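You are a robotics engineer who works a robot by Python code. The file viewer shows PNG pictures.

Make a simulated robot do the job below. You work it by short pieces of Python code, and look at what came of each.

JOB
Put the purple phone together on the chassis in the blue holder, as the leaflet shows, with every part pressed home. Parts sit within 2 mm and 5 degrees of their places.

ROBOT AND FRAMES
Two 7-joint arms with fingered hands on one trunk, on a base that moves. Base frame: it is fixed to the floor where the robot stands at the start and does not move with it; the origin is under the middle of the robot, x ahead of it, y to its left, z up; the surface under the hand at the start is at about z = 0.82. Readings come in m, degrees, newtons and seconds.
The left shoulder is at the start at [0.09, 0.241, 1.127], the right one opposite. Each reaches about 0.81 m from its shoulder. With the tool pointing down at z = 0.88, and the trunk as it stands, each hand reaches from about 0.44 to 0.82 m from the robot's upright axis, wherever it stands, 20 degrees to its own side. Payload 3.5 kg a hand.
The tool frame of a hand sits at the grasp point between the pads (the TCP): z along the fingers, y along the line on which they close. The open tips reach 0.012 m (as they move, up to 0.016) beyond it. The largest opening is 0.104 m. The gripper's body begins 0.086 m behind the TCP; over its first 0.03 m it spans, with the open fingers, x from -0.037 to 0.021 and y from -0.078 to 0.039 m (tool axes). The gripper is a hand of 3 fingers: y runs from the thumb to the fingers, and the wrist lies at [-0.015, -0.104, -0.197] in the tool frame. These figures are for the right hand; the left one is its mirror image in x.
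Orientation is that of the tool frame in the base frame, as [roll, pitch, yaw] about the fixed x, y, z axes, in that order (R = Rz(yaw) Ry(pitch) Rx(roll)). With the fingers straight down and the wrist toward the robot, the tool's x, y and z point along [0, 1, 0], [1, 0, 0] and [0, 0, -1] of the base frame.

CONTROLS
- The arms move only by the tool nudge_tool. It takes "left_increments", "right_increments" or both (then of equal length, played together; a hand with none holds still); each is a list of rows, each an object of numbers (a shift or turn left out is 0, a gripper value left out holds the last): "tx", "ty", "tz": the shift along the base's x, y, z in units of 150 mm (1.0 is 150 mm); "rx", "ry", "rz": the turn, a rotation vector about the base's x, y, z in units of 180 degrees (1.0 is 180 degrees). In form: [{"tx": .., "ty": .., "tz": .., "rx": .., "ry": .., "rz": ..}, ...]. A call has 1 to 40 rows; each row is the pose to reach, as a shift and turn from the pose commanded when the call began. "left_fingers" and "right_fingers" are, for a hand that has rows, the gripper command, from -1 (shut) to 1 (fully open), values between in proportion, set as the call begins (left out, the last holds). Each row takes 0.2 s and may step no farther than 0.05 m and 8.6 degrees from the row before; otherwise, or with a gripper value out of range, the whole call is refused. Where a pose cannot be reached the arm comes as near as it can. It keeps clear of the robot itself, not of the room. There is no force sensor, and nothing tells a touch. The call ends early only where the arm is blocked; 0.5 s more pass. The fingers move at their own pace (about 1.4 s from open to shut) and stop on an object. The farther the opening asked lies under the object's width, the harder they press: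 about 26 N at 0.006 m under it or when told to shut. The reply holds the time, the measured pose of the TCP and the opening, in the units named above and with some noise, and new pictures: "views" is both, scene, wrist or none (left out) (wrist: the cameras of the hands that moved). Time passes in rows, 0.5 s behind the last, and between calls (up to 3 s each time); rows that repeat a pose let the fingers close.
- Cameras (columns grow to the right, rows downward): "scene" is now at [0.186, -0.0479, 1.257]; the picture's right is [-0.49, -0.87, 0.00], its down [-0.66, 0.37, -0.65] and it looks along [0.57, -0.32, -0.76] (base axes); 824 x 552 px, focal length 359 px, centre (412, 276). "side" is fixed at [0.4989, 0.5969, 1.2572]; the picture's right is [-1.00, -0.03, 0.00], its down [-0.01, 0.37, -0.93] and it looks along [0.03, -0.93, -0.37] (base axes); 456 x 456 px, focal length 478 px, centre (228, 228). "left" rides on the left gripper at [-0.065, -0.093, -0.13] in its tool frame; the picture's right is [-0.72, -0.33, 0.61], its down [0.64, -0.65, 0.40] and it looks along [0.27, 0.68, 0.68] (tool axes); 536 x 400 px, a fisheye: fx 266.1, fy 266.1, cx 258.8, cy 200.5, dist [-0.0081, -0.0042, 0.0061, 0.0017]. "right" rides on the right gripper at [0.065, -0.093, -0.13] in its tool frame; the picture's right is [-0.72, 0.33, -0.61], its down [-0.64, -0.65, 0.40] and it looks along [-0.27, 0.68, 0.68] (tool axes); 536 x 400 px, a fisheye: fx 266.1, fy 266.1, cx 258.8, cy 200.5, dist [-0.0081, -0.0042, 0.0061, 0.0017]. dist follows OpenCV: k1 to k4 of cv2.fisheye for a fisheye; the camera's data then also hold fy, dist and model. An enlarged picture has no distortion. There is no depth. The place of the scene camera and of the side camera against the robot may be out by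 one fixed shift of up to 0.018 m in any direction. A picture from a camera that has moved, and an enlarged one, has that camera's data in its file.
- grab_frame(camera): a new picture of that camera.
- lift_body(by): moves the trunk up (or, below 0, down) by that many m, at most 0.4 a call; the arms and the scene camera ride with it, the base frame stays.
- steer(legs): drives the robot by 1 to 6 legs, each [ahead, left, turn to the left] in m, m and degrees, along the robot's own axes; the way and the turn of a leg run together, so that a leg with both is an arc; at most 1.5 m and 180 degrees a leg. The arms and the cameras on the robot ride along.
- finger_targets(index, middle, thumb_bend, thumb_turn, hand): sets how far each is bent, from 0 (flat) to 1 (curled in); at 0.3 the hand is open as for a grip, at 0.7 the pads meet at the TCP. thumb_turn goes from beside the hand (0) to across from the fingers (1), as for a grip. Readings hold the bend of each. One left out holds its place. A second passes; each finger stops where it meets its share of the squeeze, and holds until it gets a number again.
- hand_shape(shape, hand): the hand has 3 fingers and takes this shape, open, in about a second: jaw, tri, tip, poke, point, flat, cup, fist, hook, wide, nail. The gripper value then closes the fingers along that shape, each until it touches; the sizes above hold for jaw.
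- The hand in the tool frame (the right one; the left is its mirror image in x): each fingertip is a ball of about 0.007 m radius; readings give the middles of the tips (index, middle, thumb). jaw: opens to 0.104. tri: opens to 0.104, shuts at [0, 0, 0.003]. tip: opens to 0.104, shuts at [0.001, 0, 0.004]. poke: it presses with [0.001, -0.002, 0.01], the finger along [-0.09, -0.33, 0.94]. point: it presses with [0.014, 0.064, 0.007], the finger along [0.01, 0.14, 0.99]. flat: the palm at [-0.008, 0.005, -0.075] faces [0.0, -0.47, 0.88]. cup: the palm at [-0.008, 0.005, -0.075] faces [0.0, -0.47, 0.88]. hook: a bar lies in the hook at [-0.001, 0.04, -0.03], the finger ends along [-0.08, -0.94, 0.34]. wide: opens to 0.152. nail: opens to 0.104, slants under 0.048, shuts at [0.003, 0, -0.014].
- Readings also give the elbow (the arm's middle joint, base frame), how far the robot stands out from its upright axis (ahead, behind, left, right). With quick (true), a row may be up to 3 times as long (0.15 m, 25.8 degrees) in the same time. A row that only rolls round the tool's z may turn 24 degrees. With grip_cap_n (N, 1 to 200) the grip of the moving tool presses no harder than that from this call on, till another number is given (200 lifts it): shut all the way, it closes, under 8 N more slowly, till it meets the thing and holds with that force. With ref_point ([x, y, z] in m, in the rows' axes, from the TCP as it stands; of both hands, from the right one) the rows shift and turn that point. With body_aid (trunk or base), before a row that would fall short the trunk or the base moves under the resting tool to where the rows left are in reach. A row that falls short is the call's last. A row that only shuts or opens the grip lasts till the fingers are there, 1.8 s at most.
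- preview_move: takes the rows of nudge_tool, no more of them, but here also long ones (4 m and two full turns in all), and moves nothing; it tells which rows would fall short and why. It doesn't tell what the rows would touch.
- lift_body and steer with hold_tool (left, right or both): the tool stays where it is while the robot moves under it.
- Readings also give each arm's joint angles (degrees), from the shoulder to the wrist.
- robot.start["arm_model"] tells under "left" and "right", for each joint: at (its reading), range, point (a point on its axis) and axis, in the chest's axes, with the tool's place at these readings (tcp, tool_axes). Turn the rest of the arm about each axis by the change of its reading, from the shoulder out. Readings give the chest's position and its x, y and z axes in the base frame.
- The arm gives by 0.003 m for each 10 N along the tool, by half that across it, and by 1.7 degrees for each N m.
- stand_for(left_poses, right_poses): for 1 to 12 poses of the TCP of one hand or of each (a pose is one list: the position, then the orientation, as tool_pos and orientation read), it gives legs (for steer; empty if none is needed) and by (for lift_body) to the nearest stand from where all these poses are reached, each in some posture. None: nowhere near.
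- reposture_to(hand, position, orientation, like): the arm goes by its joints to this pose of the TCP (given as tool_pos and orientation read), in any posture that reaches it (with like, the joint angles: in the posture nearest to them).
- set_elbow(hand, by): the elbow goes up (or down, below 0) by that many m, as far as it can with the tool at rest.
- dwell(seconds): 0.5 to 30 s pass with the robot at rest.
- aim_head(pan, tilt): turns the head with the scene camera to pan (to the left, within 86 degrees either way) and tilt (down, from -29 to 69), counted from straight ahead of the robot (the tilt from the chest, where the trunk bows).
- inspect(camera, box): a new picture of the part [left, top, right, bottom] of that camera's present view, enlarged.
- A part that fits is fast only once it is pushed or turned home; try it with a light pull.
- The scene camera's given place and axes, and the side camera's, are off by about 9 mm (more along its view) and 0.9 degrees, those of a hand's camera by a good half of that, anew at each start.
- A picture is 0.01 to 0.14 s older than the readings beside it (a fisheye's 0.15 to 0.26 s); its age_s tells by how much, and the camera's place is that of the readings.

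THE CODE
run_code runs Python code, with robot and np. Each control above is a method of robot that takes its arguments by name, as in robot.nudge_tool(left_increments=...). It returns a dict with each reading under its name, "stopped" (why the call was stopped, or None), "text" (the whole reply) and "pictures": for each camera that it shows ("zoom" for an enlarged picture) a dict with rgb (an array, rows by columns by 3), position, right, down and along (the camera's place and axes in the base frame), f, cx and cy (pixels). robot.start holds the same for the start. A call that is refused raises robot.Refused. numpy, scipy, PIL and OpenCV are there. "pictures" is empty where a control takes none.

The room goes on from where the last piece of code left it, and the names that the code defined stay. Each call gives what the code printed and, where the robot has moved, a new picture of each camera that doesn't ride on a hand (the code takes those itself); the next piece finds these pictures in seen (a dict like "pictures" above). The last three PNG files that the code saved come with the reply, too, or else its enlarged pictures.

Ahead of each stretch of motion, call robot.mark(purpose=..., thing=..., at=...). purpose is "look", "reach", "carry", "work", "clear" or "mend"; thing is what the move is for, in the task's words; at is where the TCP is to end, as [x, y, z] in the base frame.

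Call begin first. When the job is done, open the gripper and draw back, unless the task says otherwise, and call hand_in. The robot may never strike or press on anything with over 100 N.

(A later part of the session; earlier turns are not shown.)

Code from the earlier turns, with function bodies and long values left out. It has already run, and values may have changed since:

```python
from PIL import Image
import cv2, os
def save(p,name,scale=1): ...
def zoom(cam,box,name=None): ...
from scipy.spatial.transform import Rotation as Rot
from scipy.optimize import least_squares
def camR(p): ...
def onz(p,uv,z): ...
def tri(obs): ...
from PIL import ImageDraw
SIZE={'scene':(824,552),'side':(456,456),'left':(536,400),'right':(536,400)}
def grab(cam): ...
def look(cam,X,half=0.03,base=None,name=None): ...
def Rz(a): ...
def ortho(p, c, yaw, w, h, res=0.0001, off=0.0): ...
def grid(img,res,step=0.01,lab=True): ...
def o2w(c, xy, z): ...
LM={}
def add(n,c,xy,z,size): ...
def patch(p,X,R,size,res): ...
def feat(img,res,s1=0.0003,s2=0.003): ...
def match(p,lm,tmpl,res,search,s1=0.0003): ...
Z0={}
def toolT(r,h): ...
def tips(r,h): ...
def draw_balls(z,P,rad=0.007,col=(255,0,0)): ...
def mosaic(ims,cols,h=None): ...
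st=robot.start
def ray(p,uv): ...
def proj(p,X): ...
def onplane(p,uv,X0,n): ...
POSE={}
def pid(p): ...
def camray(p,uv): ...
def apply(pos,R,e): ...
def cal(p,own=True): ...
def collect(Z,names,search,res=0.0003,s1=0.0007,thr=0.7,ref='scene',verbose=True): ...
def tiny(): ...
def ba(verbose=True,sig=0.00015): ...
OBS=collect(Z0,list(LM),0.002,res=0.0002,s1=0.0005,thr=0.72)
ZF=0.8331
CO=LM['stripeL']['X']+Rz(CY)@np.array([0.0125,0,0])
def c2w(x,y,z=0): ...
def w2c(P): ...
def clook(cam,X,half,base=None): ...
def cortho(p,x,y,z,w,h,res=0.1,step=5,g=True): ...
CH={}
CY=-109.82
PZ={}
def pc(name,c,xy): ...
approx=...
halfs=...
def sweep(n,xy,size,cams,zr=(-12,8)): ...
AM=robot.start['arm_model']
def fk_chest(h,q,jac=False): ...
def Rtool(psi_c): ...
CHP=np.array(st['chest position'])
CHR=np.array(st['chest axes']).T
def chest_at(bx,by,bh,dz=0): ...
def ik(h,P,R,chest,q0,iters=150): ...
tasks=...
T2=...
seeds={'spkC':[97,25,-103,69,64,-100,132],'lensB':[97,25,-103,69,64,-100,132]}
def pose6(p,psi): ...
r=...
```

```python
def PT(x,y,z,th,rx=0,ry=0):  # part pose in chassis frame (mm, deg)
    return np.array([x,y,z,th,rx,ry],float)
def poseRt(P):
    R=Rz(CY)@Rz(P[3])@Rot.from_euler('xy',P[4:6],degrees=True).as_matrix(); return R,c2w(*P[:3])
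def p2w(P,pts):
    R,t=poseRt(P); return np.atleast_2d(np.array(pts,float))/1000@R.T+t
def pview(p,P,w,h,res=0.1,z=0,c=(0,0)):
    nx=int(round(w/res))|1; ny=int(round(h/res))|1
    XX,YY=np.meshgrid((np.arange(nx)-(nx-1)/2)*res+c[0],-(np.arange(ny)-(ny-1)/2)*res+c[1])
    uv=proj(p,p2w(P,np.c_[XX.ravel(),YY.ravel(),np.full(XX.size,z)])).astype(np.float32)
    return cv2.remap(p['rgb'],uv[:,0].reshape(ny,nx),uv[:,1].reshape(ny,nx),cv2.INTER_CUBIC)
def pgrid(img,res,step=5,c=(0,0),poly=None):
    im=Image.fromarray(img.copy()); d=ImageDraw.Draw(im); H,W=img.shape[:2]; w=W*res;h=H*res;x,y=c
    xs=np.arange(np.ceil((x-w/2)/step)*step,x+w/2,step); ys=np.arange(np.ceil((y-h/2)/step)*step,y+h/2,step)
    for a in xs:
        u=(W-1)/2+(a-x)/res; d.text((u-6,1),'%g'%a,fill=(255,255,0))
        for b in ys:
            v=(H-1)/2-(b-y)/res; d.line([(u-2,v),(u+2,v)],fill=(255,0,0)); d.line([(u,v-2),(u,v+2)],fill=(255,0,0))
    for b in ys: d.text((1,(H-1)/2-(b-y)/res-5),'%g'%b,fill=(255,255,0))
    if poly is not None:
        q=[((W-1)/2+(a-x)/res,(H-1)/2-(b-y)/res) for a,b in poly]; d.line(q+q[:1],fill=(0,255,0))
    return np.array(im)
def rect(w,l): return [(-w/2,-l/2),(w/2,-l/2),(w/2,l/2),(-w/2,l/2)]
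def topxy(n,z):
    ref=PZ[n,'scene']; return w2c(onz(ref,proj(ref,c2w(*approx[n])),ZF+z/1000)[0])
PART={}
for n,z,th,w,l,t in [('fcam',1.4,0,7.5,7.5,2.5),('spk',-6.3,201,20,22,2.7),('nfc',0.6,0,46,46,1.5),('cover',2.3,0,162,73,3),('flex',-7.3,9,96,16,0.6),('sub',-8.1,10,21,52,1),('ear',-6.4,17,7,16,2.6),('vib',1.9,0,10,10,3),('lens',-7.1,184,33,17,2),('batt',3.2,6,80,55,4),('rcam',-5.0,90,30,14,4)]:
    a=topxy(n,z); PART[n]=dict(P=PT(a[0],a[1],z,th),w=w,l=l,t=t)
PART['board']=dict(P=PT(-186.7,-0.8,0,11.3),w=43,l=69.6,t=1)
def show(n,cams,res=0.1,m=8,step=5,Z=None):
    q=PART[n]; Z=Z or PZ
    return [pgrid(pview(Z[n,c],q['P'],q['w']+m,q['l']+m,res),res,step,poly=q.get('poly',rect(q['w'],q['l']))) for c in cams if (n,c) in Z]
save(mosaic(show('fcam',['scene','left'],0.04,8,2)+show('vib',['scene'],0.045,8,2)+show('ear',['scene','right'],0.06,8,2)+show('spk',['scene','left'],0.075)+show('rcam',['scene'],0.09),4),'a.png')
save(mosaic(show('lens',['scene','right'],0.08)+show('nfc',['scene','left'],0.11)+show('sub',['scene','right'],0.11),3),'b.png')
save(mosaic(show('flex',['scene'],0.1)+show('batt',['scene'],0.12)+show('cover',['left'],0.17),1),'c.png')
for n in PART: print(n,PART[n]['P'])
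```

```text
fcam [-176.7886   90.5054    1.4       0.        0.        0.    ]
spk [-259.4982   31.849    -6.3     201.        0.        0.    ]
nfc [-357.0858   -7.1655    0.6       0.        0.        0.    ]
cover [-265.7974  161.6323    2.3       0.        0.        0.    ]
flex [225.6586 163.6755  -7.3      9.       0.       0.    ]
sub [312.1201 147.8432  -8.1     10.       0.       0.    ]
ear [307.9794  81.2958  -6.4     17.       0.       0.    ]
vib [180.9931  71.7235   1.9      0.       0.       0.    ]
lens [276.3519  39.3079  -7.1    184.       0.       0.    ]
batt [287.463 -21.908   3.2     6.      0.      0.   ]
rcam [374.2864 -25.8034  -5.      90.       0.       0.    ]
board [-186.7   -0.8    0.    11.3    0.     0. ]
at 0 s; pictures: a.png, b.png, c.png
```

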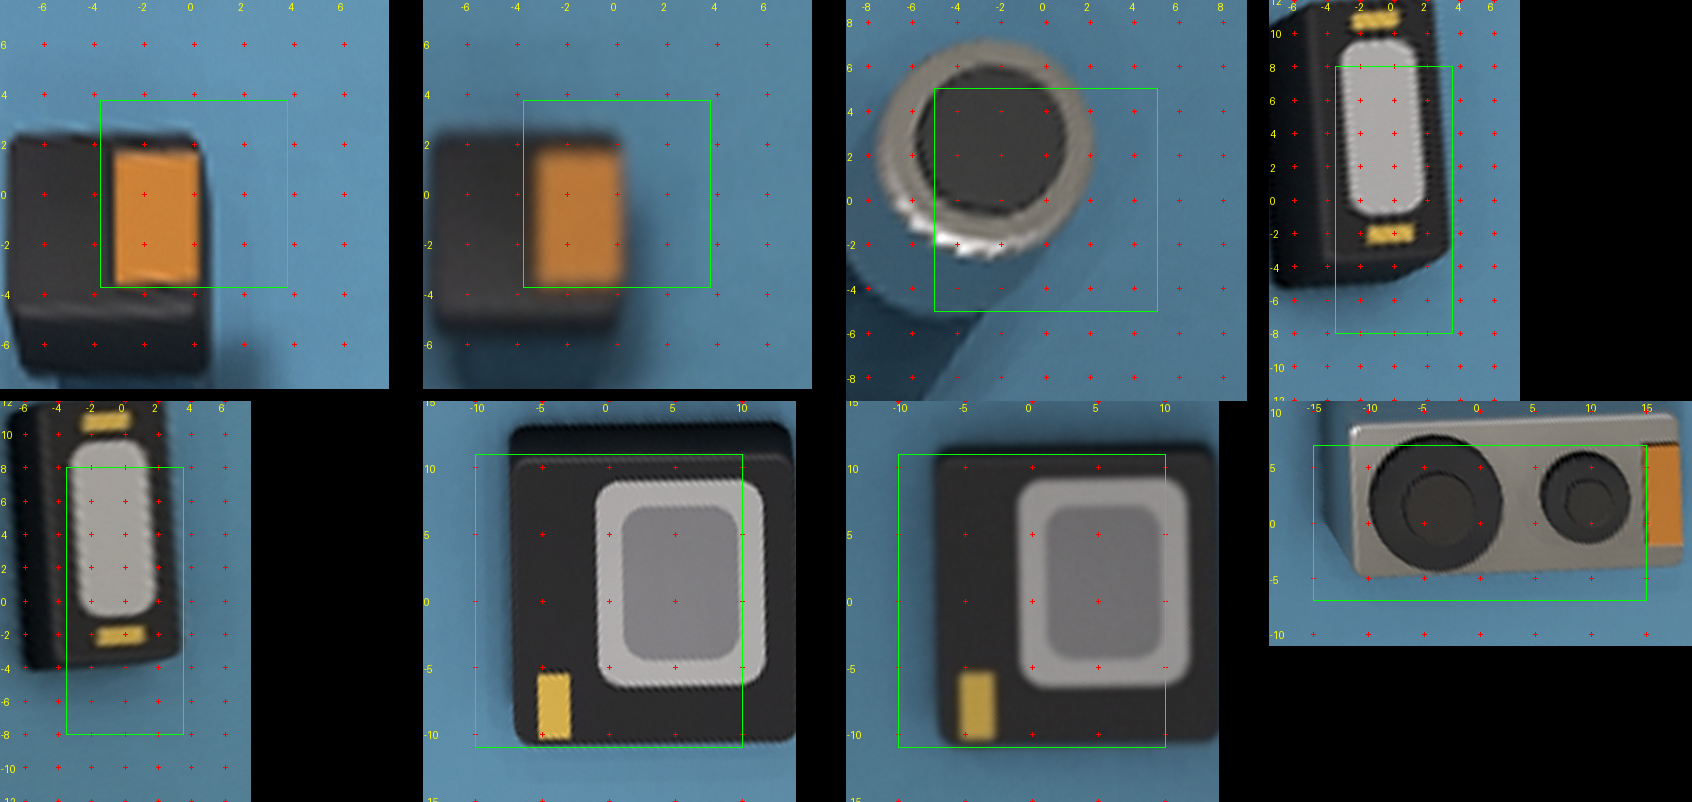

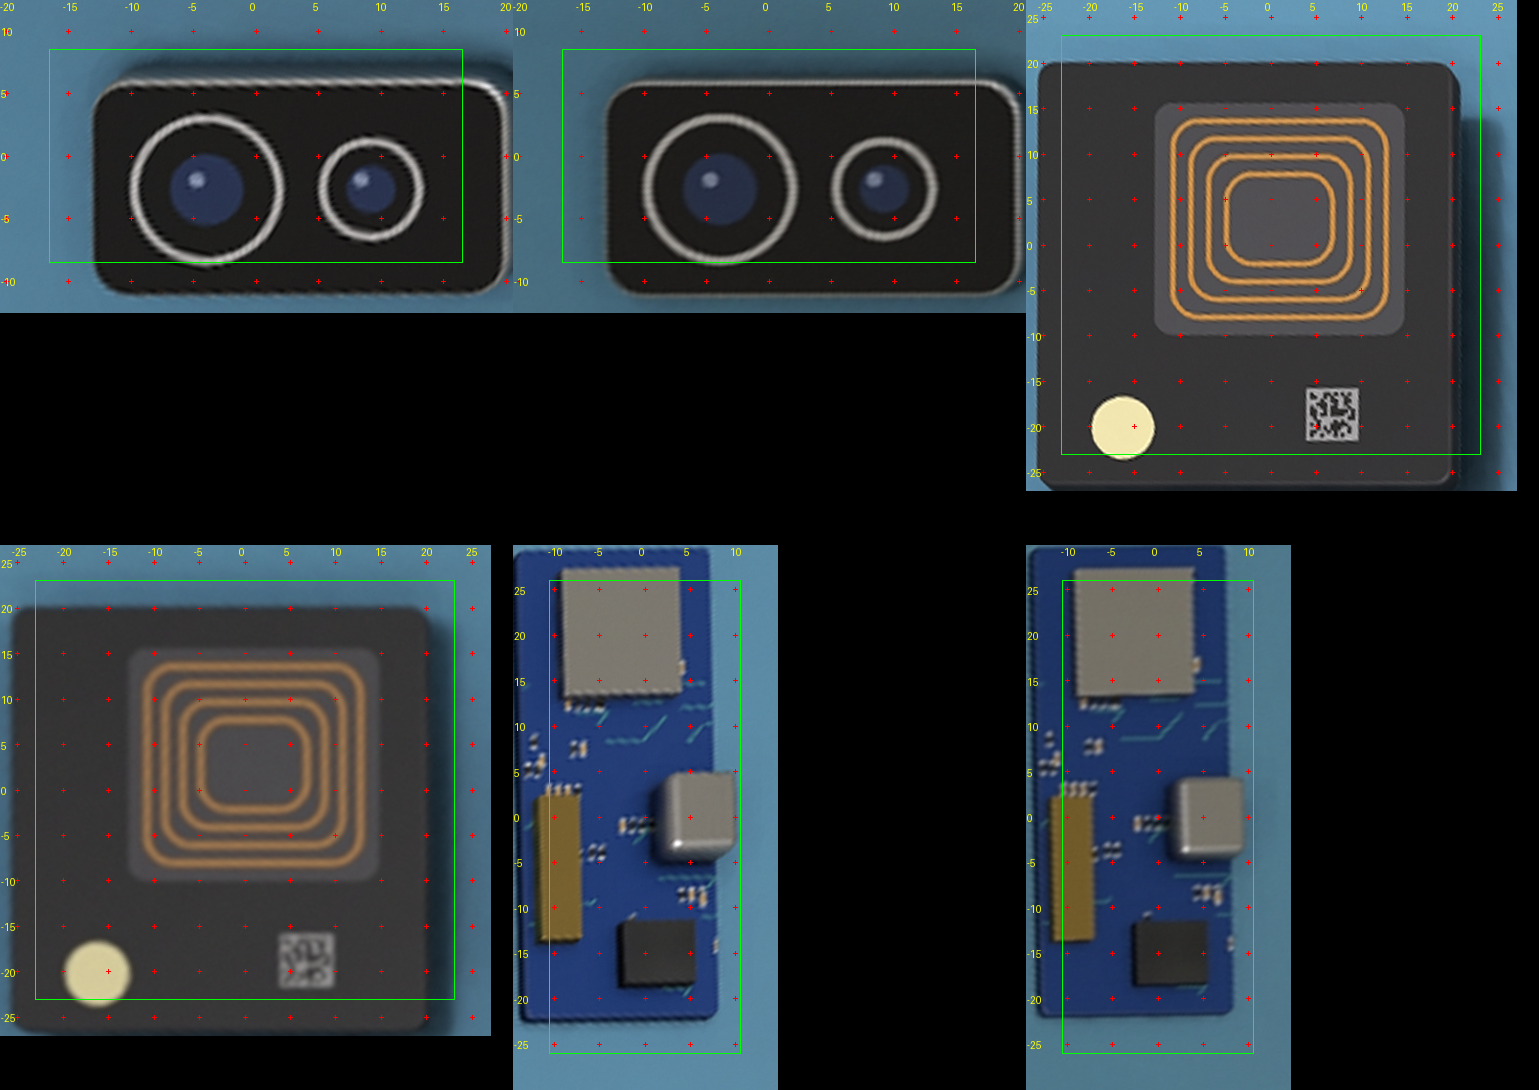

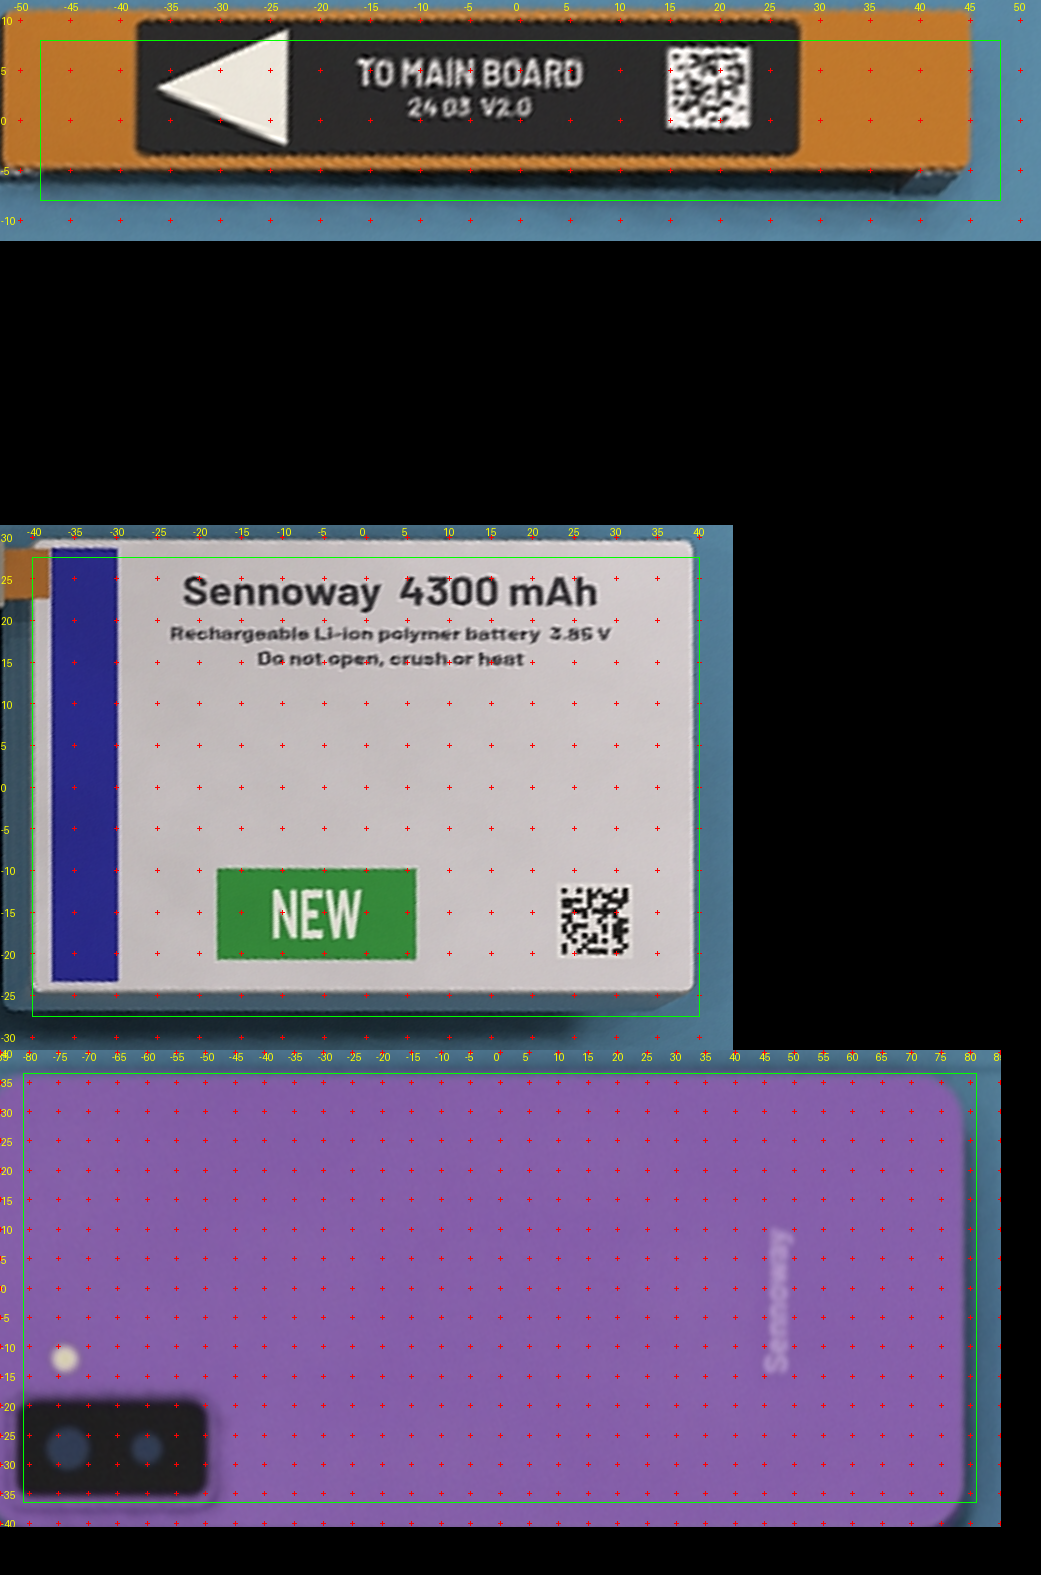

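```python
def shiftP(n,dx,dy,dth=0,**kw):
    P=PART[n]['P']; d=Rz(P[3])@np.array([dx,dy,0]); P[:3]+=d; P[3]+=dth; PART[n].update(kw)
shiftP('fcam',-3.5,-1.1,-1.5,w=7.5,l=7.5,t=2.7);shiftP('vib',-2.7,2.5,w=9.8,l=9.8,t=3);shiftP('ear',-0.7,4.3,3.5,w=7.2,l=16)
shiftP('spk',3.5,0,w=21,l=22);shiftP('rcam',3.4,2.4,2.3);shiftP('lens',3.5,-2.6,w=33,l=17.4);shiftP('nfc',-2.6,-3.1,w=46,l=46.6)
shiftP('sub',-3,3.9,0.8,w=21.3,l=51.6);shiftP('flex',-3.5,3.1,w=97,l=16);shiftP('batt',-0.3,2.6,w=79.4,l=54.4);shiftP('cover',-3.5,-2.5,w=165,l=77)
b=c2w(20,-462)[:2]; th=np.radians(CY+90)
V=np.array([[np.sin(th)/th,-(1-np.cos(th))/th],[(1-np.cos(th))/th,np.sin(th)/th]])
al=np.linalg.solve(V,b); print(b,al)
robot.mark(purpose='reach',thing='main board',at=[float(v) for v in c2w(-186,0,5)])
r=robot.steer(legs=[[float(al[0]),float(al[1]),float(np.degrees(th))]]); print(r['text'])
r=robot.aim_head(pan=0,tilt=49); print(r['text'])
LAST=r
```

```text
[ 0.0202 -0.1026] [ 0.0378 -0.098 ]
time_s: 1.8
left_tool_pos: [0.4769, -0.2292, 1.232]
left_orientation: [-179.9, 0.0, 70.7]
left_grip_width: 0.1034
left_shape: jaw
left_bend: [0.3, 0.3, 0.3, 0.97]
left_fingertips: [[-0.0061, 0.0576, 0.0031], [0.0109, 0.059, 0.0033], [0.0005, -0.0586, 0.002]]
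left_joint angles: [128.4, 12.6, -62.2, 89.3, 79.0, -115.2, 71.9]
left_elbow: [0.4457, 0.0439, 1.2761]
right_tool_pos: [0.3503, -0.5659, 1.0892]
right_orientation: [-180.0, -0.1, 70.7]
right_grip_width: 0.1036
right_shape: jaw
right_bend: [0.3, 0.3, 0.3, 0.97]
right_fingertips: [[0.0053, 0.0576, 0.0031], [-0.011, 0.0584, 0.0039], [-0.0004, -0.0595, 0.0019]]
right_joint angles: [73.5, 56.7, -17.2, 122.8, 69.5, -115.1, 40.6]
right_elbow: [0.1021, -0.6517, 1.0722]
trunk travel left (down, up): [-0.225, 0.529]
robot x, y, heading: [0.0186, -0.1046, -19.3]
stands out: [0.548, 0.24, 0.351, 0.566]
chest position: [0.0874, -0.127, 1.1306]
chest axes: [[0.9254, -0.3247, -0.1955], [0.3312, 0.9436, 0.0004], [0.1843, -0.0651, 0.9807]]
head pan, tilt: [-29.3, 49.2]
time_s: 3.1
left_tool_pos: [0.4769, -0.2292, 1.2321]
left_orientation: [-179.9, 0.0, 70.7]
left_grip_width: 0.1034
left_shape: jaw
left_bend: [0.3, 0.3, 0.3, 0.97]
left_fingertips: [[-0.0061, 0.0576, 0.0031], [0.0109, 0.059, 0.0033], [0.0005, -0.0586, 0.002]]
left_joint angles: [128.4, 12.6, -62.2, 89.3, 79.0, -115.2, 71.9]
left_elbow: [0.4478, 0.0454, 1.277]
right_tool_pos: [0.3502, -0.5658, 1.0895]
right_orientation: [-180.0, -0.1, 70.7]
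right_grip_width: 0.1036
right_shape: jaw
right_bend: [0.3, 0.3, 0.3, 0.97]
right_fingertips: [[0.0053, 0.0576, 0.0031], [-0.011, 0.0584, 0.0039], [-0.0004, -0.0595, 0.0019]]
right_joint angles: [73.6, 56.7, -17.2, 122.8, 69.5, -115.1, 40.6]
right_elbow: [0.0995, -0.6495, 1.0704]
trunk travel left (down, up): [-0.225, 0.529]
robot x, y, heading: [0.0187, -0.105, -19.4]
stands out: [0.548, 0.24, 0.351, 0.566]
chest position: [0.0874, -0.1269, 1.1306]
chest axes: [[0.9253, -0.3251, -0.1953], [0.3315, 0.9435, 0.0], [0.1843, -0.0647, 0.9807]]
head pan, tilt: [-0.1, 48.9]
at 3 s; pictures: scene, side
```

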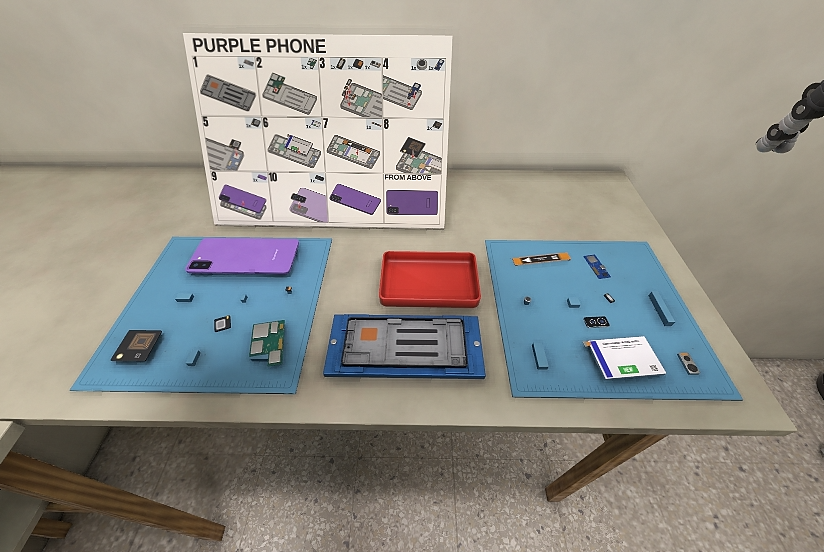

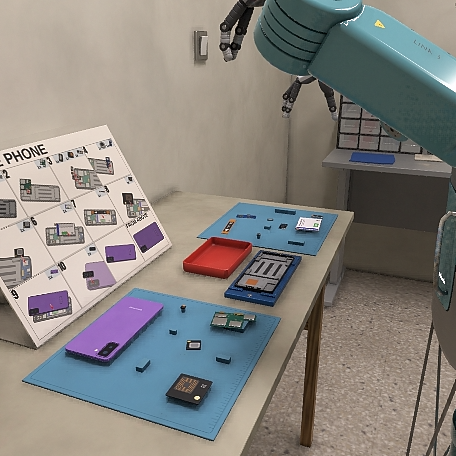

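```python
BASE1={c:grab(c) for c in SIZE}
zl=cal(look('scene',c2w(-272,70,-9),0.15,cal(BASE1['scene']))); zr=cal(look('scene',c2w(272,70,-9),0.15,cal(BASE1['scene'])))
Z1={}
def snap(Z,names,cams,B,half=0.03):
    for n in names:
        for cam in cams:
            b=cal(B[cam]); u=proj(b,LM[n]['X'])[0];W,H=SIZE[cam]
            if 8<u[0]<W-8 and 8<u[1]<H-8 and (LM[n]['X']-b['position'])@b['along']>0.05 and (cam in('scene','side') or np.hypot(u[0]-259,u[1]-200)<270):
                try: Z[n,cam]=look(cam,LM[n]['X'],half,b)
                except robot.Refused as e: pass
def addobs(Z,search,thr=0.8,verbose=True):
    out=[];s=''
    for (n,cam),z in Z.items():
        lm=LM[n]; z=cal(z); uv,sc,off=match(z,lm,lm['t'],lm['res'],search,0.0005)
        good=sc>thr and np.abs(off).max()<search*0.85
        s+='%s/%s %.2f(%.2f %.2f)%s; '%(n,cam,sc,*(off*1000),'' if good else 'X')
        if good: out.append((pid(z),n,camray(z,uv),1.0))
    if verbose: print(s)
    return out
names=[n for n in LM if not n.startswith('mat')]
snap(Z1,names,('scene','left','right'),BASE1,0.04)
POSE[pid(BASE1['scene'])]['sig']=(0.008,0.01)
o1=addobs(Z1,0.012)
OBS0=[o for o in OBS if not o[1].startswith('mat')]
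LEVEL=[['orange','stripeL','stripeR']]
OBS=OBS0+o1; ba(); o1=addobs(Z1,0.002,verbose=False); OBS=OBS0+o1; ba()
for k in POSE: print(k[0],np.degrees(POSE[k]['e'][:3]).round(2),(POSE[k]['e'][3:]*1000).round(1))
save(mosaic([cortho(cal(zl),-272,70,-9,300,300,0.36,20),cortho(cal(zr),272,70,-9,300,300,0.36,20)],2),'a.png')
```

```text
orange/scene 0.99(-1.04 -1.48); orange/left 0.99(-1.27 -2.70); stripeL/scene 0.99(-1.17 -1.46); stripeL/left 0.99(-1.16 -2.79); stripeR/scene 0.99(-0.99 -1.46); stripeR/left 0.99(-1.08 -2.85); nfccoil/scene 0.95(-1.03 -1.63); nfccoil/left 0.94(-2.97 -2.76); covwin/scene 0.94(-1.12 -1.55); covwin/left 0.43(-3.00 -2.13)X; spk/scene 0.96(-1.05 -1.63); spk/left 0.91(-2.47 -2.64); boardc/scene 0.95(-1.09 -1.49); boardc/left 0.51(-1.93 -2.89)X; flexarrow/scene 0.98(-0.91 -1.27); flexarrow/left 0.95(-0.76 -2.56); flexarrow/right 0.98(0.41 -0.46); lens/scene 0.97(-0.69 -1.34); lens/left 0.93(-0.66 -2.91); lens/right 0.96(0.55 -0.61); new/scene 0.96(-0.86 -1.31); new/left 0.90(-0.78 -3.05); new/right 0.90(0.31 -0.61); lf_phone/scene 0.99(-1.57 -0.38); lf_phone/left 0.11(2.58 -8.12)X; lf_4/scene 0.99(-1.34 -0.35); lf_4/left 0.98(-0.91 -0.45); lf_2/scene 0.99(-1.71 -0.47); lf_2/left 0.19(11.21 2.93)X; lf_7/scene 1.00(-1.46 -0.61); lf_7/left 0.79(-1.80 -0.84)X; lf_from/scene 0.99(-1.17 -0.70); lf_from/left 0.98(-1.18 -1.54); lf_from/right 0.99(0.42 0.20); lf_10/scene 1.00(-1.61 -0.83); lf_10/left 0.61(-2.84 -1.05)X; lf_9/scene 0.97(-1.87 -0.86); lf_9/left 0.00(-12.00 4.80)X; lf_6/scene 0.99(-1.68 -0.63); lf_6/left 0.08(-5.71 8.65)X; lf_ic4/scene 0.98(-1.14 -0.33); lf_ic4/left 0.97(-0.41 -0.58); 
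scene [ 0.29 -0.1  -0.19] [-10.6  -4.9   7.1]
side [ 0.38 -0.12  0.03] [-11.7   8.6  -2.8]
left [ 0.5   0.47 -0.44] [-4.  -0.2  3.5]
right [-0.06  0.05  0.4 ] [-0.3 -0.5  0.3]
median 0.037 worst [('left', 'boardc', np.float64(0.13)), ('left', 'lf_4', np.float64(0.13)), ('left', 'stripeR', np.float64(0.12)), ('left', 'flexarrow', np.float64(0.11)), ('scene', 'lens', np.float64(0.1)), ('scene', 'stripeL', np.float64(0.1))]
known [0.9 0.8 1.  0.9 0.3 0.7 0.1 0.7 0.2 1.  0.4]
scene [ 0.29 -0.1  -0.19] [-10.6  -4.9   7.1]
side [ 0.38 -0.12  0.03] [-11.7   8.6  -2.8]
left [ 0.49  0.47 -0.44] [-4.  -0.2  3.5]
right [-0.06  0.05  0.4 ] [-0.3 -0.5  0.3]
median 0.036 worst [('left', 'boardc', np.float64(0.13)), ('left', 'lf_4', np.float64(0.13)), ('left', 'flexarrow', np.float64(0.12)), ('left', 'stripeR', np.float64(0.12)), ('scene', 'lens', np.float64(0.1)), ('scene', 'stripeL', np.float64(0.1))]
known [0.9 0.8 1.  0.9 0.3 0.7 0.1 0.7 0.2 1.  0.4]
scene [ 0. -0. -0.] [-0. -0.  0.]
side [ 0. -0.  0.] [-0.  0. -0.]
left [-0.02  0.02  0.01] [-0.3  0.3 -0.7]
right [-0.01  0.02  0.02] [0.2 0.1 0.2]
scene [ 0.01  0.02 -0.  ] [ 1.3 -1.   0.9]
left [ 0.04  0.   -0.03] [ 0.1 -0.3  0.8]
right [ 0.01 -0.02 -0.01] [-0.2 -0.1 -0.1]
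at 3 s; pictures: a.png
```

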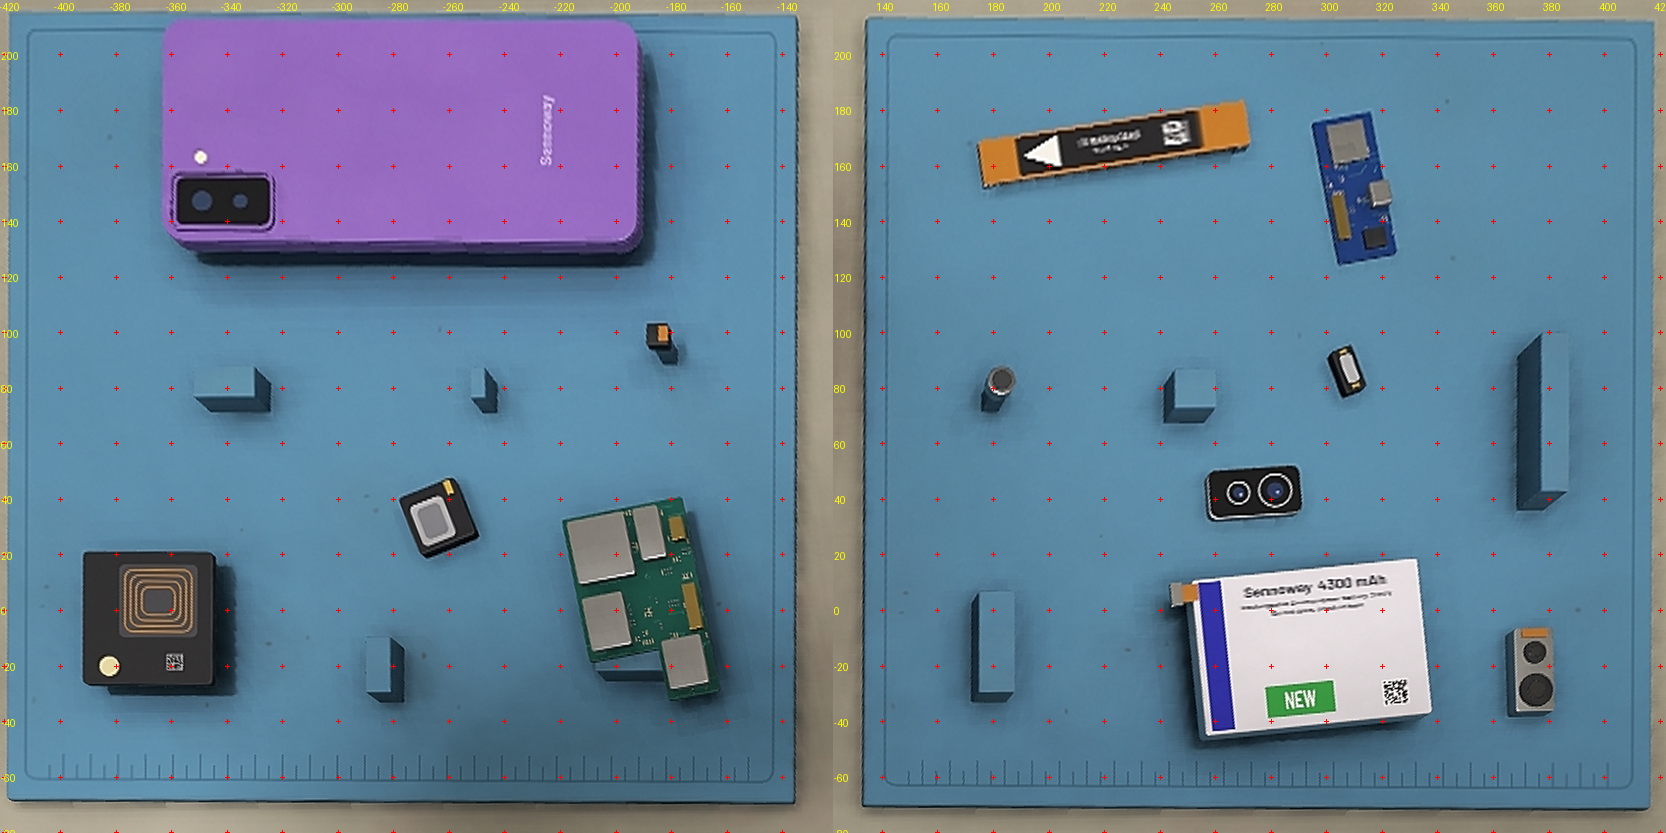

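```python
def newlm(n,xyz,size,zref,res=0.0002):
    X=c2w(*xyz); LM[n]=dict(X=X,size=size,R=Rz(CY),res=res)
    z=cal(look('scene',X,0.02,cal(zref))); LM[n]['t']=patch(z,X,LM[n]['R'],size,res); Z1[n,'scene']=z
corn={'matL_nl':(-410,-58),'matL_nr':(-145.5,-58.5),'matL_fr':(-145.5,206.5),'matL_fl':(-410,206.5),'matR_nl':(143.5,-59.5),'matR_nr':(408,-60),'matR_fr':(408,204.5),'matR_fl':(144,204.5)}
for n,xy in corn.items(): newlm(n,(*xy,-9),0.009,BASE1['scene'])
specks=[(-263,101),(-288,38.5),(-324,-14),(-308,-20),(-267,-18),(-161,0.5),(343,183),(345,127),(285,97),(148,6),(228,-14),(390,0.5)]
for i,xy in enumerate(specks): newlm('matS%d'%i,(*xy,-9),0.011 if i==1 else 0.006,BASE1['scene'])
newlm('screwL',(-96.5,-0.5,-1),0.011,BASE1['scene']);newlm('screwR',(95,-0.5,-1),0.011,BASE1['scene'])
newlm('dot',(-76.1,-9.25,0),0.005,BASE1['scene']);newlm('circle',(65,-27,0),0.008,BASE1['scene'])
new=[n for n in LM if n.startswith('mat') or n in('screwL','screwR','dot','circle')]
snap(Z1,new,('left','right'),BASE1,0.02)
Z0x={k:v for k,v in Z0.items() if k[1]!='side' or not k[0].startswith('mat')}
for n in ('screwL','dot'):
    for c in ('scene','left','right'): Z0x[n,c]=CH[c,'top']
for n in ('screwR','circle'):
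    for c in ('scene','left','right'): Z0x[n,c]=CH[c,'bot']
def inside(z,X,m=25):
    u=proj(cal(z),X)[0];H,W=z['rgb'].shape[:2]; return m<u[0]<W-m and m<u[1]<H-m
Z0x={k:v for k,v in Z0x.items() if inside(v,LM[k[0]]['X'])}
for i in range(len(specks)):
    n='matS%d'%i
    for c in ('scene','left','right'):
        cand=[z for (a,cc),z in list(Z0.items())+list(PZ.items()) if cc==c and inside(z,LM[n]['X'])]
        if cand: Z0x[n,c]=max(cand,key=lambda z:z['f'])
LEVEL=[[n for n in LM if n.startswith('mat')],['orange','stripeL','stripeR','dot']]
def prune():
    global OBS
    cnt={}
    for o in OBS: cnt[o[1]]=cnt.get(o[1],0)+1
    OBS=[o for o in OBS if cnt[o[1]]>1]
OBS=addobs(Z0x,0.002,0.75,False)+addobs(Z1,0.002,0.75,False); prune(); ba()
OBS=addobs(Z0x,0.001,0.75,False)+addobs(Z1,0.001,0.75,False); prune(); ba()
for k in POSE: print(k[0],np.degrees(POSE[k]['e'][:3]).round(2),(POSE[k]['e'][3:]*1000).round(1))
for n in LM:
    if not n.startswith('lf'): print(n,w2c(LM[n]['X']).round(2),sum(o[1]==n for o in OBS),end=' | ')
tiny()
```

```text
scene [ 0.27 -0.09 -0.18] [-10.7  -4.9   6.9]
side [ 0.37 -0.11  0.02] [-11.7   8.5  -3. ]
left [ 0.47  0.49 -0.42] [-4.2 -0.4  3.5]
right [-0.08  0.03  0.39] [-0.2 -0.6  0.2]
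median 0.032 worst [('left', 'circle', np.float64(0.28)), ('left', 'screwR', np.float64(0.22)), ('scene', 'screwR', np.float64(0.21)), ('left', 'boardc', np.float64(0.13)), ('left', 'lf_4', np.float64(0.13)), ('scene', 'new', np.float64(0.11))]
known [0.9 0.8 1.  0.9 0.4 0.7 0.1 0.6 0.2 1.1 0.3]
scene [ 0.26 -0.1  -0.19] [-10.6  -4.9   6.9]
side [ 0.37 -0.11  0.02] [-11.6   8.5  -3. ]
left [ 0.46  0.49 -0.42] [-4.2 -0.4  3.4]
right [-0.07  0.03  0.39] [-0.2 -0.6  0.2]
median 0.032 worst [('scene', 'matS8', np.float64(0.46)), ('scene', 'screwR', np.float64(0.2)), ('left', 'screwR', np.float64(0.15)), ('side', 'stripeL', np.float64(0.12)), ('left', 'boardc', np.float64(0.12)), ('left', 'lf_4', np.float64(0.12))]
known [0.9 0.8 1.  0.9 0.4 0.7 0.1 0.6 0.2 1.2 0.3]
scene [ 0. -0. -0.] [-0. -0.  0.]
side [ 0. -0.  0.] [-0.  0. -0.]
left [-0.02  0.    0.02] [-0.2  0.3 -0.8]
right [-0.    0.01  0.04] [0.2 0.1 0.2]
scene [ 0.01  0.01 -0.  ] [ 1.4 -1.1  1. ]
left [ 0.04  0.02 -0.03] [ 0.1 -0.3  0.9]
right [ 0.   -0.01 -0.02] [-0.2 -0.1 -0.2]
orange [-51.3   12.79  -0.1 ] 6 | stripeL [-12.95   0.75  -0.08] 6 | stripeR [42.48  0.52 -0.11] 6 | nfccoil [-356.93   -2.33    0.56] 6 | covwin [-331.77  140.33    2.96] 5 | spk [-265.16   30.82   -6.57] 5 | boardc [-187.77    4.37    1.18] 4 | flexarrow [196.89 163.22  -7.19] 5 | lens [272.63  41.22  -7.16] 6 | new [282.15 -38.17   2.88] 5 | matL_nr [-145.66  -58.62   -9.25] 5 | matL_nl [-410.52  -58.09   -9.26] 3 | matL_fr [-145.63  206.48   -9.22] 6 | matL_fl [-410.3   206.47   -9.22] 4 | matR_nl [143.49 -59.58  -9.25] 5 | matR_nr [408.2  -59.98  -9.23] 3 | matR_fr [408.04 204.32  -9.24] 5 | matR_fl [144.   204.4   -9.23] 6 | matS0 [-263.2   100.94   -9.24] 4 | matS1 [-288.25   38.43   -9.22] 5 | matS2 [-324.34  -14.24   -9.22] 5 | matS3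 [-308.  -20.   -9.] 0 | matS4 [-267.09  -18.22   -9.23] 5 | matS5 [-161.13    0.44   -9.31] 5 | matS6 [343.04 182.86  -9.25] 5 | matS7 [345.08 126.88  -9.24] 5 | matS8 [284.79  97.35  -9.22] 2 | matS9 [148.08   5.94  -9.25] 3 | matS10 [228.06 -14.12  -9.22] 4 | matS11 [390.15   0.38  -9.24] 3 | screwL [-96.66  -0.61  -1.06] 5 | screwR [95.03 -0.64 -1.25] 6 | dot [-76.19  -9.52  -0.1 ] 5 | circle [ 65.   -27.35   0.34] 5 |
at 3 s; pictures: t.png
```

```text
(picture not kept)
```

```python
for cam in ('scene','left'):
    for k,x in (('top',-52),('mid',0),('bot',55)):
        CH[cam+'1',k]=clook(cam,c2w(x,0),0.038,BASE1[cam])
CY=-109.95; ZF=float(np.mean([LM[n]['X'][2] for n in ('orange','stripeL','stripeR')])); CO[2]=ZF
def prof(p,A,B,z=0,wid=2.0,res=0.04,P=None):
    A=np.array(A,float);B=np.array(B,float);L=np.linalg.norm(B-A);d=(B-A)/L;n=np.array([-d[1],d[0]])
    s=np.arange(0,L,res);t=np.linspace(-wid/2,wid/2,15)
    Q=A+s[:,None,None]*d+t[None,:,None]*n; Q=np.c_[Q.reshape(-1,2),np.full(Q.shape[0]*Q.shape[1],z)]
    W=p2w(P if P is not None else np.zeros(6),Q); uv=proj(p,W).astype(np.float32)
    v=cv2.remap(p['rgb'].astype(np.float32),uv[:,0].reshape(len(s),-1),uv[:,1].reshape(len(s),-1),cv2.INTER_CUBIC).mean(1)
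    return s,v,A,d
from scipy.ndimage import gaussian_filter1d
def edge(p,A,B,z=0,wid=2.0,P=None,sg=0.15):
    s,v,A,d=prof(p,A,B,z,wid,P=P); g=np.linalg.norm(gaussian_filter1d(v,sg/0.04,axis=0,order=1),axis=1); i=np.argmax(g[3:-3])+3
    w=g.copy(); lo=i;hi=i
    while lo>0 and g[lo-1]>g[i]*0.6: lo-=1
    while hi<len(g)-1 and g[hi+1]>g[i]*0.6: hi+=1
    ww=g[lo:hi+1]-0.6*g[i]; return A+d*(s[lo:hi+1]@ww/ww.sum())
for c in ('scene','scene1','left','left1','right'):
    T,M,B=[cal(CH[c,k]) for k in ('top','mid','bot')]
    o=[edge(T,(-64,11),(-60,11),wid=8)[0],edge(T,(-42,11),(-38,11),wid=8)[0],edge(T,(-51,0),(-51,4),wid=8)[1],edge(T,(-51,20),(-51,24),wid=8)[1]]
    s1=[edge(M,(-5,y-1.5),(-5,y+1.5),wid=6)[1] for y in (-21.3,-15.3,-4.3,3.7,14.7,20.7)]
    s2=[edge(B,(37,y-1.5),(37,y+1.5),wid=6)[1] for y in (-21.3,-15.3,-4.3,3.7,14.7,20.7)]
    print(c,w2c(T['position']).round(0),'orange',np.round(o,2),'stripe y',np.round([np.mean(s1),np.mean(s2),s1[-1]-s1[0]],2),'ends',edge(M,(-14.5,0),(-10.5,0),wid=4)[0].round(2),edge(B,(41,0),(45,0),wid=4)[0].round(2),'far wall',edge(T,(-50,33),(-50,36),wid=10)[1].round(2),edge(B,(28,33),(28,36),wid=10)[1].round(2))
save(mosaic([cortho(cal(CH[c,'top']),-52,0,0,70,84) for c in ('scene1','left1')],2),'a.png')
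save(mosaic([cortho(cal(CH[c,'bot']),55,0,0,70,84) for c in ('scene1','left1')],2),'b.png')
```

```text
scene [ -96. -315.  422.] orange [-62.32 -40.3    2.44  22.48] stripe y [ 0.39  0.32 42.01] ends -13.39 42.58 far wall 35.48 35.33
scene1 [  11. -252.  422.] orange [-62.26 -40.21   2.43  22.44] stripe y [ 0.38  0.31 42.01] ends -13.33 42.61 far wall 35.47 35.35
left [-173. -147.  528.] orange [-62.23 -40.27   2.56  22.46] stripe y [ 0.44  0.32 41.81] ends -13.27 42.53 far wall 35.56 35.44
left1 [ 46. -79. 528.] orange [-62.22 -40.28   2.41  22.37] stripe y [ 0.42  0.19 41.87] ends -13.26 42.54 far wall 35.43 35.26
right [ 50. -77. 385.] orange [-62.29 -40.3    2.41  22.4 ] stripe y [ 0.39  0.3  42.  ] ends -13.26 42.67 far wall 35.43 35.37
at 3 s; pictures: a.png, b.png
```

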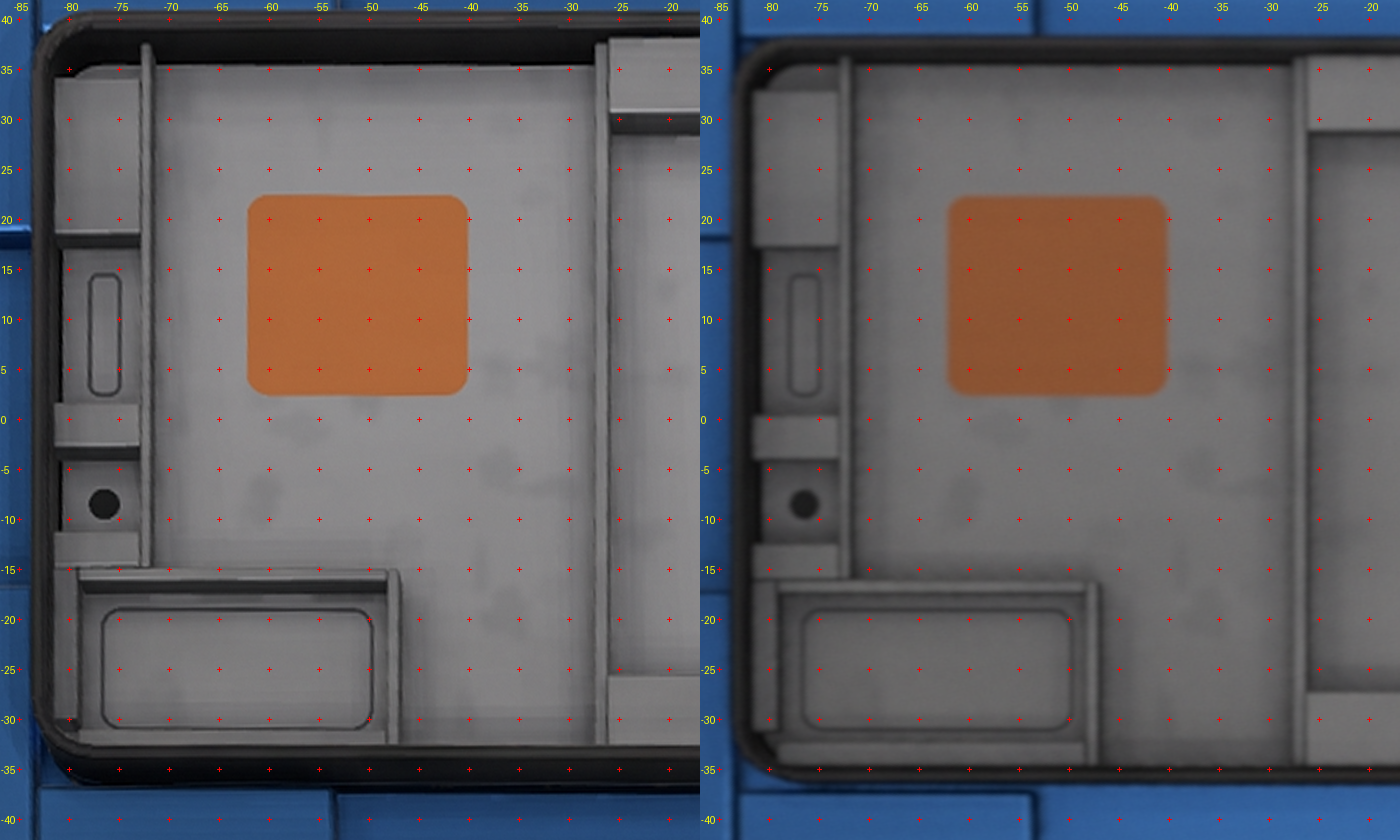

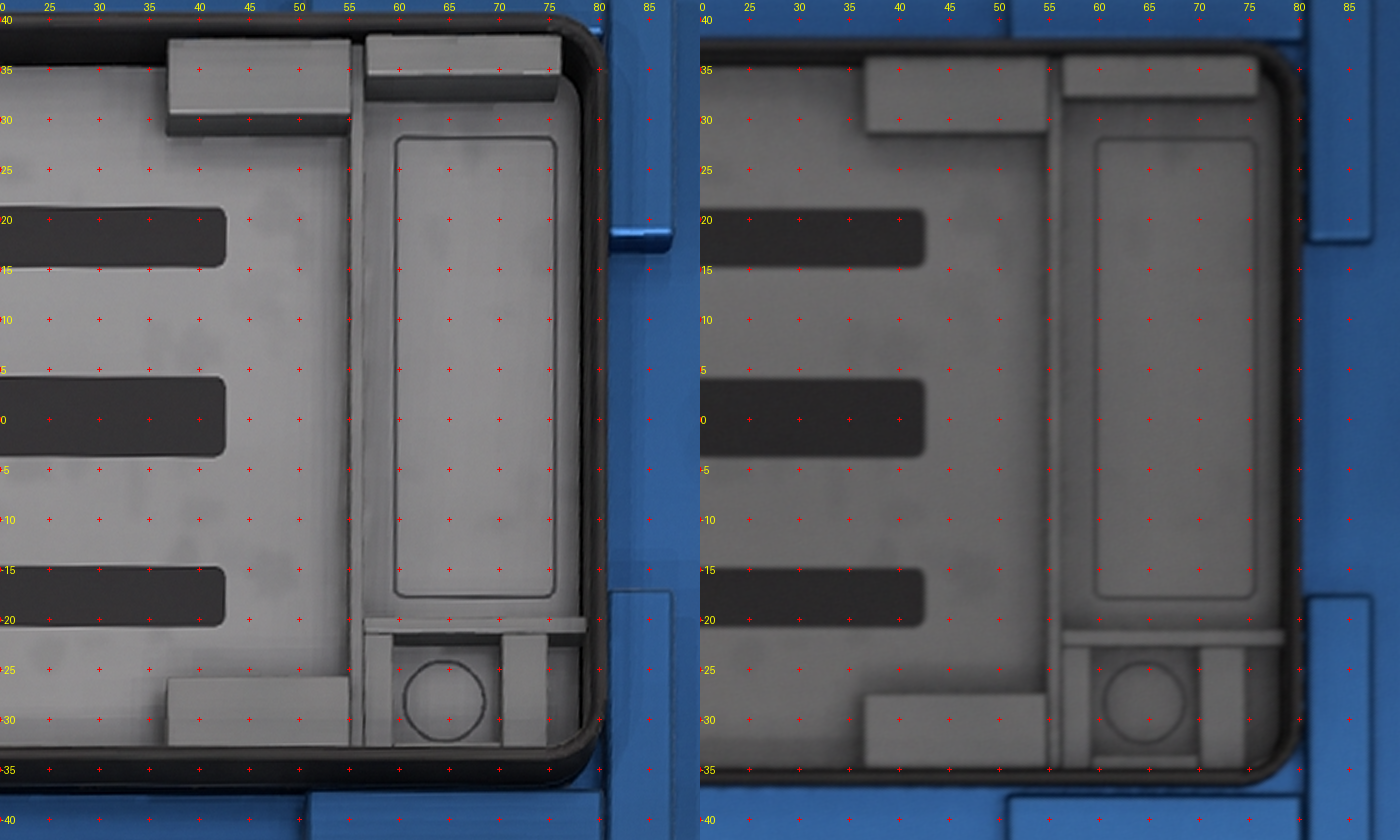

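```python
CO=c2w(-1.3,0.38,0); CY=CY-0.1
LMC={n:w2c(LM[n]['X']) for n in LM}
def refit_frame():
    global CO,CY,ZF
    ns=[n for n in LMC if any(o[1]==n for o in OBS)]; w=np.array([1/(1+(np.linalg.norm(LMC[n])/150)**2) for n in ns])
    A=np.array([LMC[n] for n in ns])/1000;B=np.array([LM[n]['X'] for n in ns])
    s=least_squares(lambda x:((A@Rz(x[3]).T+x[:3]-B)*w[:,None]).ravel(),np.r_[CO,CY]); CO=s.x[:3].copy();CY=float(s.x[3]);ZF=CO[2]
    print('frame',CO,round(CY,3),'max dev',(np.abs(A@Rz(CY).T+CO-B).max(0)*1000).round(2))
for n in PART: PART[n]['P'][:2]+=[0.85,0.3]
PZ1={}
for n in PART:
    for cam in ('scene','left','right'):
        b=cal(BASE1[cam]);X=c2w(*PART[n]['P'][:3]); u=proj(b,X)[0];W,H=SIZE[cam]
        if 12<u[0]<W-12 and 12<u[1]<H-12 and (cam=='scene' or np.hypot(u[0]-259,u[1]-200)<260): PZ1[n,cam]=look(cam,X,halfs[n],b)
print(list(PZ1))
def silfit(n,views,search=1.2,free=('w','l'),polyf=None,verbose=True,rc=1.5,zfix=True):
    q=PART[n]; polyf=polyf or (lambda w,l:rect(w,l))
    for it,srch in enumerate((search,0.6,0.4)):
        P=q['P'];poly=np.array(polyf(q['w'],q['l']));ob=[]
        for vi,p in enumerate(views):
            R,t=poseRt(P);cpos=(p['position']-t)@R*1000
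            for e in range(len(poly)):
                A,B=poly[e],poly[(e+1)%len(poly)];L=np.linalg.norm(B-A);d=(B-A)/L;nn=np.array([d[1],-d[0]])
                z=-q['t'] if (cpos[:2]-A)@nn>0 else 0
                for s in np.linspace(min(rc+1,L*.35),L-min(rc+1,L*.35),max(2,int(L/5))):
                    M=A+d*s; u=proj(p,p2w(P,[*M,z]))[0];H,W=p['rgb'].shape[:2]
                    if not(5<u[0]<W-5 and 5<u[1]<H-5): continue
                    E=edge(p,M-nn*srch,M+nn*srch,z,2.0,P); ob.append((vi,e,z<0,ray(p,proj(p,p2w(P,[*E,z])))[0]))
        def f(x):
            PP_=P.copy();PP_[[0,1,3]]=x[:3];PP_[2]=x[6];pl=np.array(polyf(x[3],x[4]));R,t=poseRt(PP_);r=[]
            for vi,e,bot,d in ob:
                o=(views[vi]['position']-t)@R*1000;dd=d@R;z=-x[5] if bot else 0;X=o+dd*(z-o[2])/dd[2]
                A,B=pl[e],pl[(e+1)%len(pl)];u=(B-A)/np.linalg.norm(B-A);r.append((X[:2]-A)@np.array([u[1],-u[0]]))
            return np.r_[r,(x[3]-q['w'])*(0.01 if 'w' in free else 10),(x[4]-q['l'])*(0.01 if 'l' in free else 10),(x[5]-q['t'])*(0.1 if 't' in free else 10),(x[6]-P[2])*(0.1 if 'z' in free else 10)]
        s=least_squares(f,[P[0],P[1],P[3],q['w'],q['l'],q['t'],P[2]],loss='cauchy',f_scale=0.1)
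        P[[0,1,3,2]]=s.x[[0,1,2,6]];q['w'],q['l'],q['t']=s.x[3:6]
    if verbose: print(n,P.round(2),'w l t',np.round([q['w'],q['l'],q['t']],2),'res med',np.median(np.abs(s.fun)).round(3),len(ob))
bpoly=lambda w,l:[(-w/2,-l/2+18.4),(-w/2+24.9,-l/2+18.4),(-w/2+24.9,-l/2),(w/2,-l/2),(w/2,l/2),(-w/2,l/2)]
def views(n): return [cal(v) for k,v in list(PZ.items())+list(PZ1.items()) if k[0]==n and k[1]!='side']
PART['board']['P'][2]=-0.1
silfit('board',views('board'),polyf=bpoly,free='wltz'); PART['board']['poly']=bpoly(PART['board']['w'],PART['board']['l'])
q=PART['board']
save(mosaic([pgrid(pview(v,q['P'],52,78,0.1),0.1,5,poly=q['poly']) for v in (cal(PZ1['board','scene']),cal(PZ['board','scene']),cal(PZ['board','right']))],3),'a.png')
```

```text
[('fcam', 'scene'), ('fcam', 'left'), ('spk', 'scene'), ('spk', 'left'), ('nfc', 'scene'), ('nfc', 'left'), ('cover', 'scene'), ('cover', 'left'), ('flex', 'scene'), ('flex', 'left'), ('flex', 'right'), ('sub', 'scene'), ('sub', 'left'), ('sub', 'right'), ('ear', 'scene'), ('ear', 'left'), ('ear', 'right'), ('vib', 'scene'), ('vib', 'left'), ('vib', 'right'), ('lens', 'scene'), ('lens', 'left'), ('lens', 'right'), ('batt', 'scene'), ('batt', 'left'), ('batt', 'right'), ('rcam', 'scene'), ('rcam', 'right'), ('board', 'scene'), ('board', 'left')]
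board [-185.65   -0.51    1.53   11.35    0.      0.  ] w l t [40.95 68.77  2.23] res med 0.05 205
at 3 s; pictures: a.png
```

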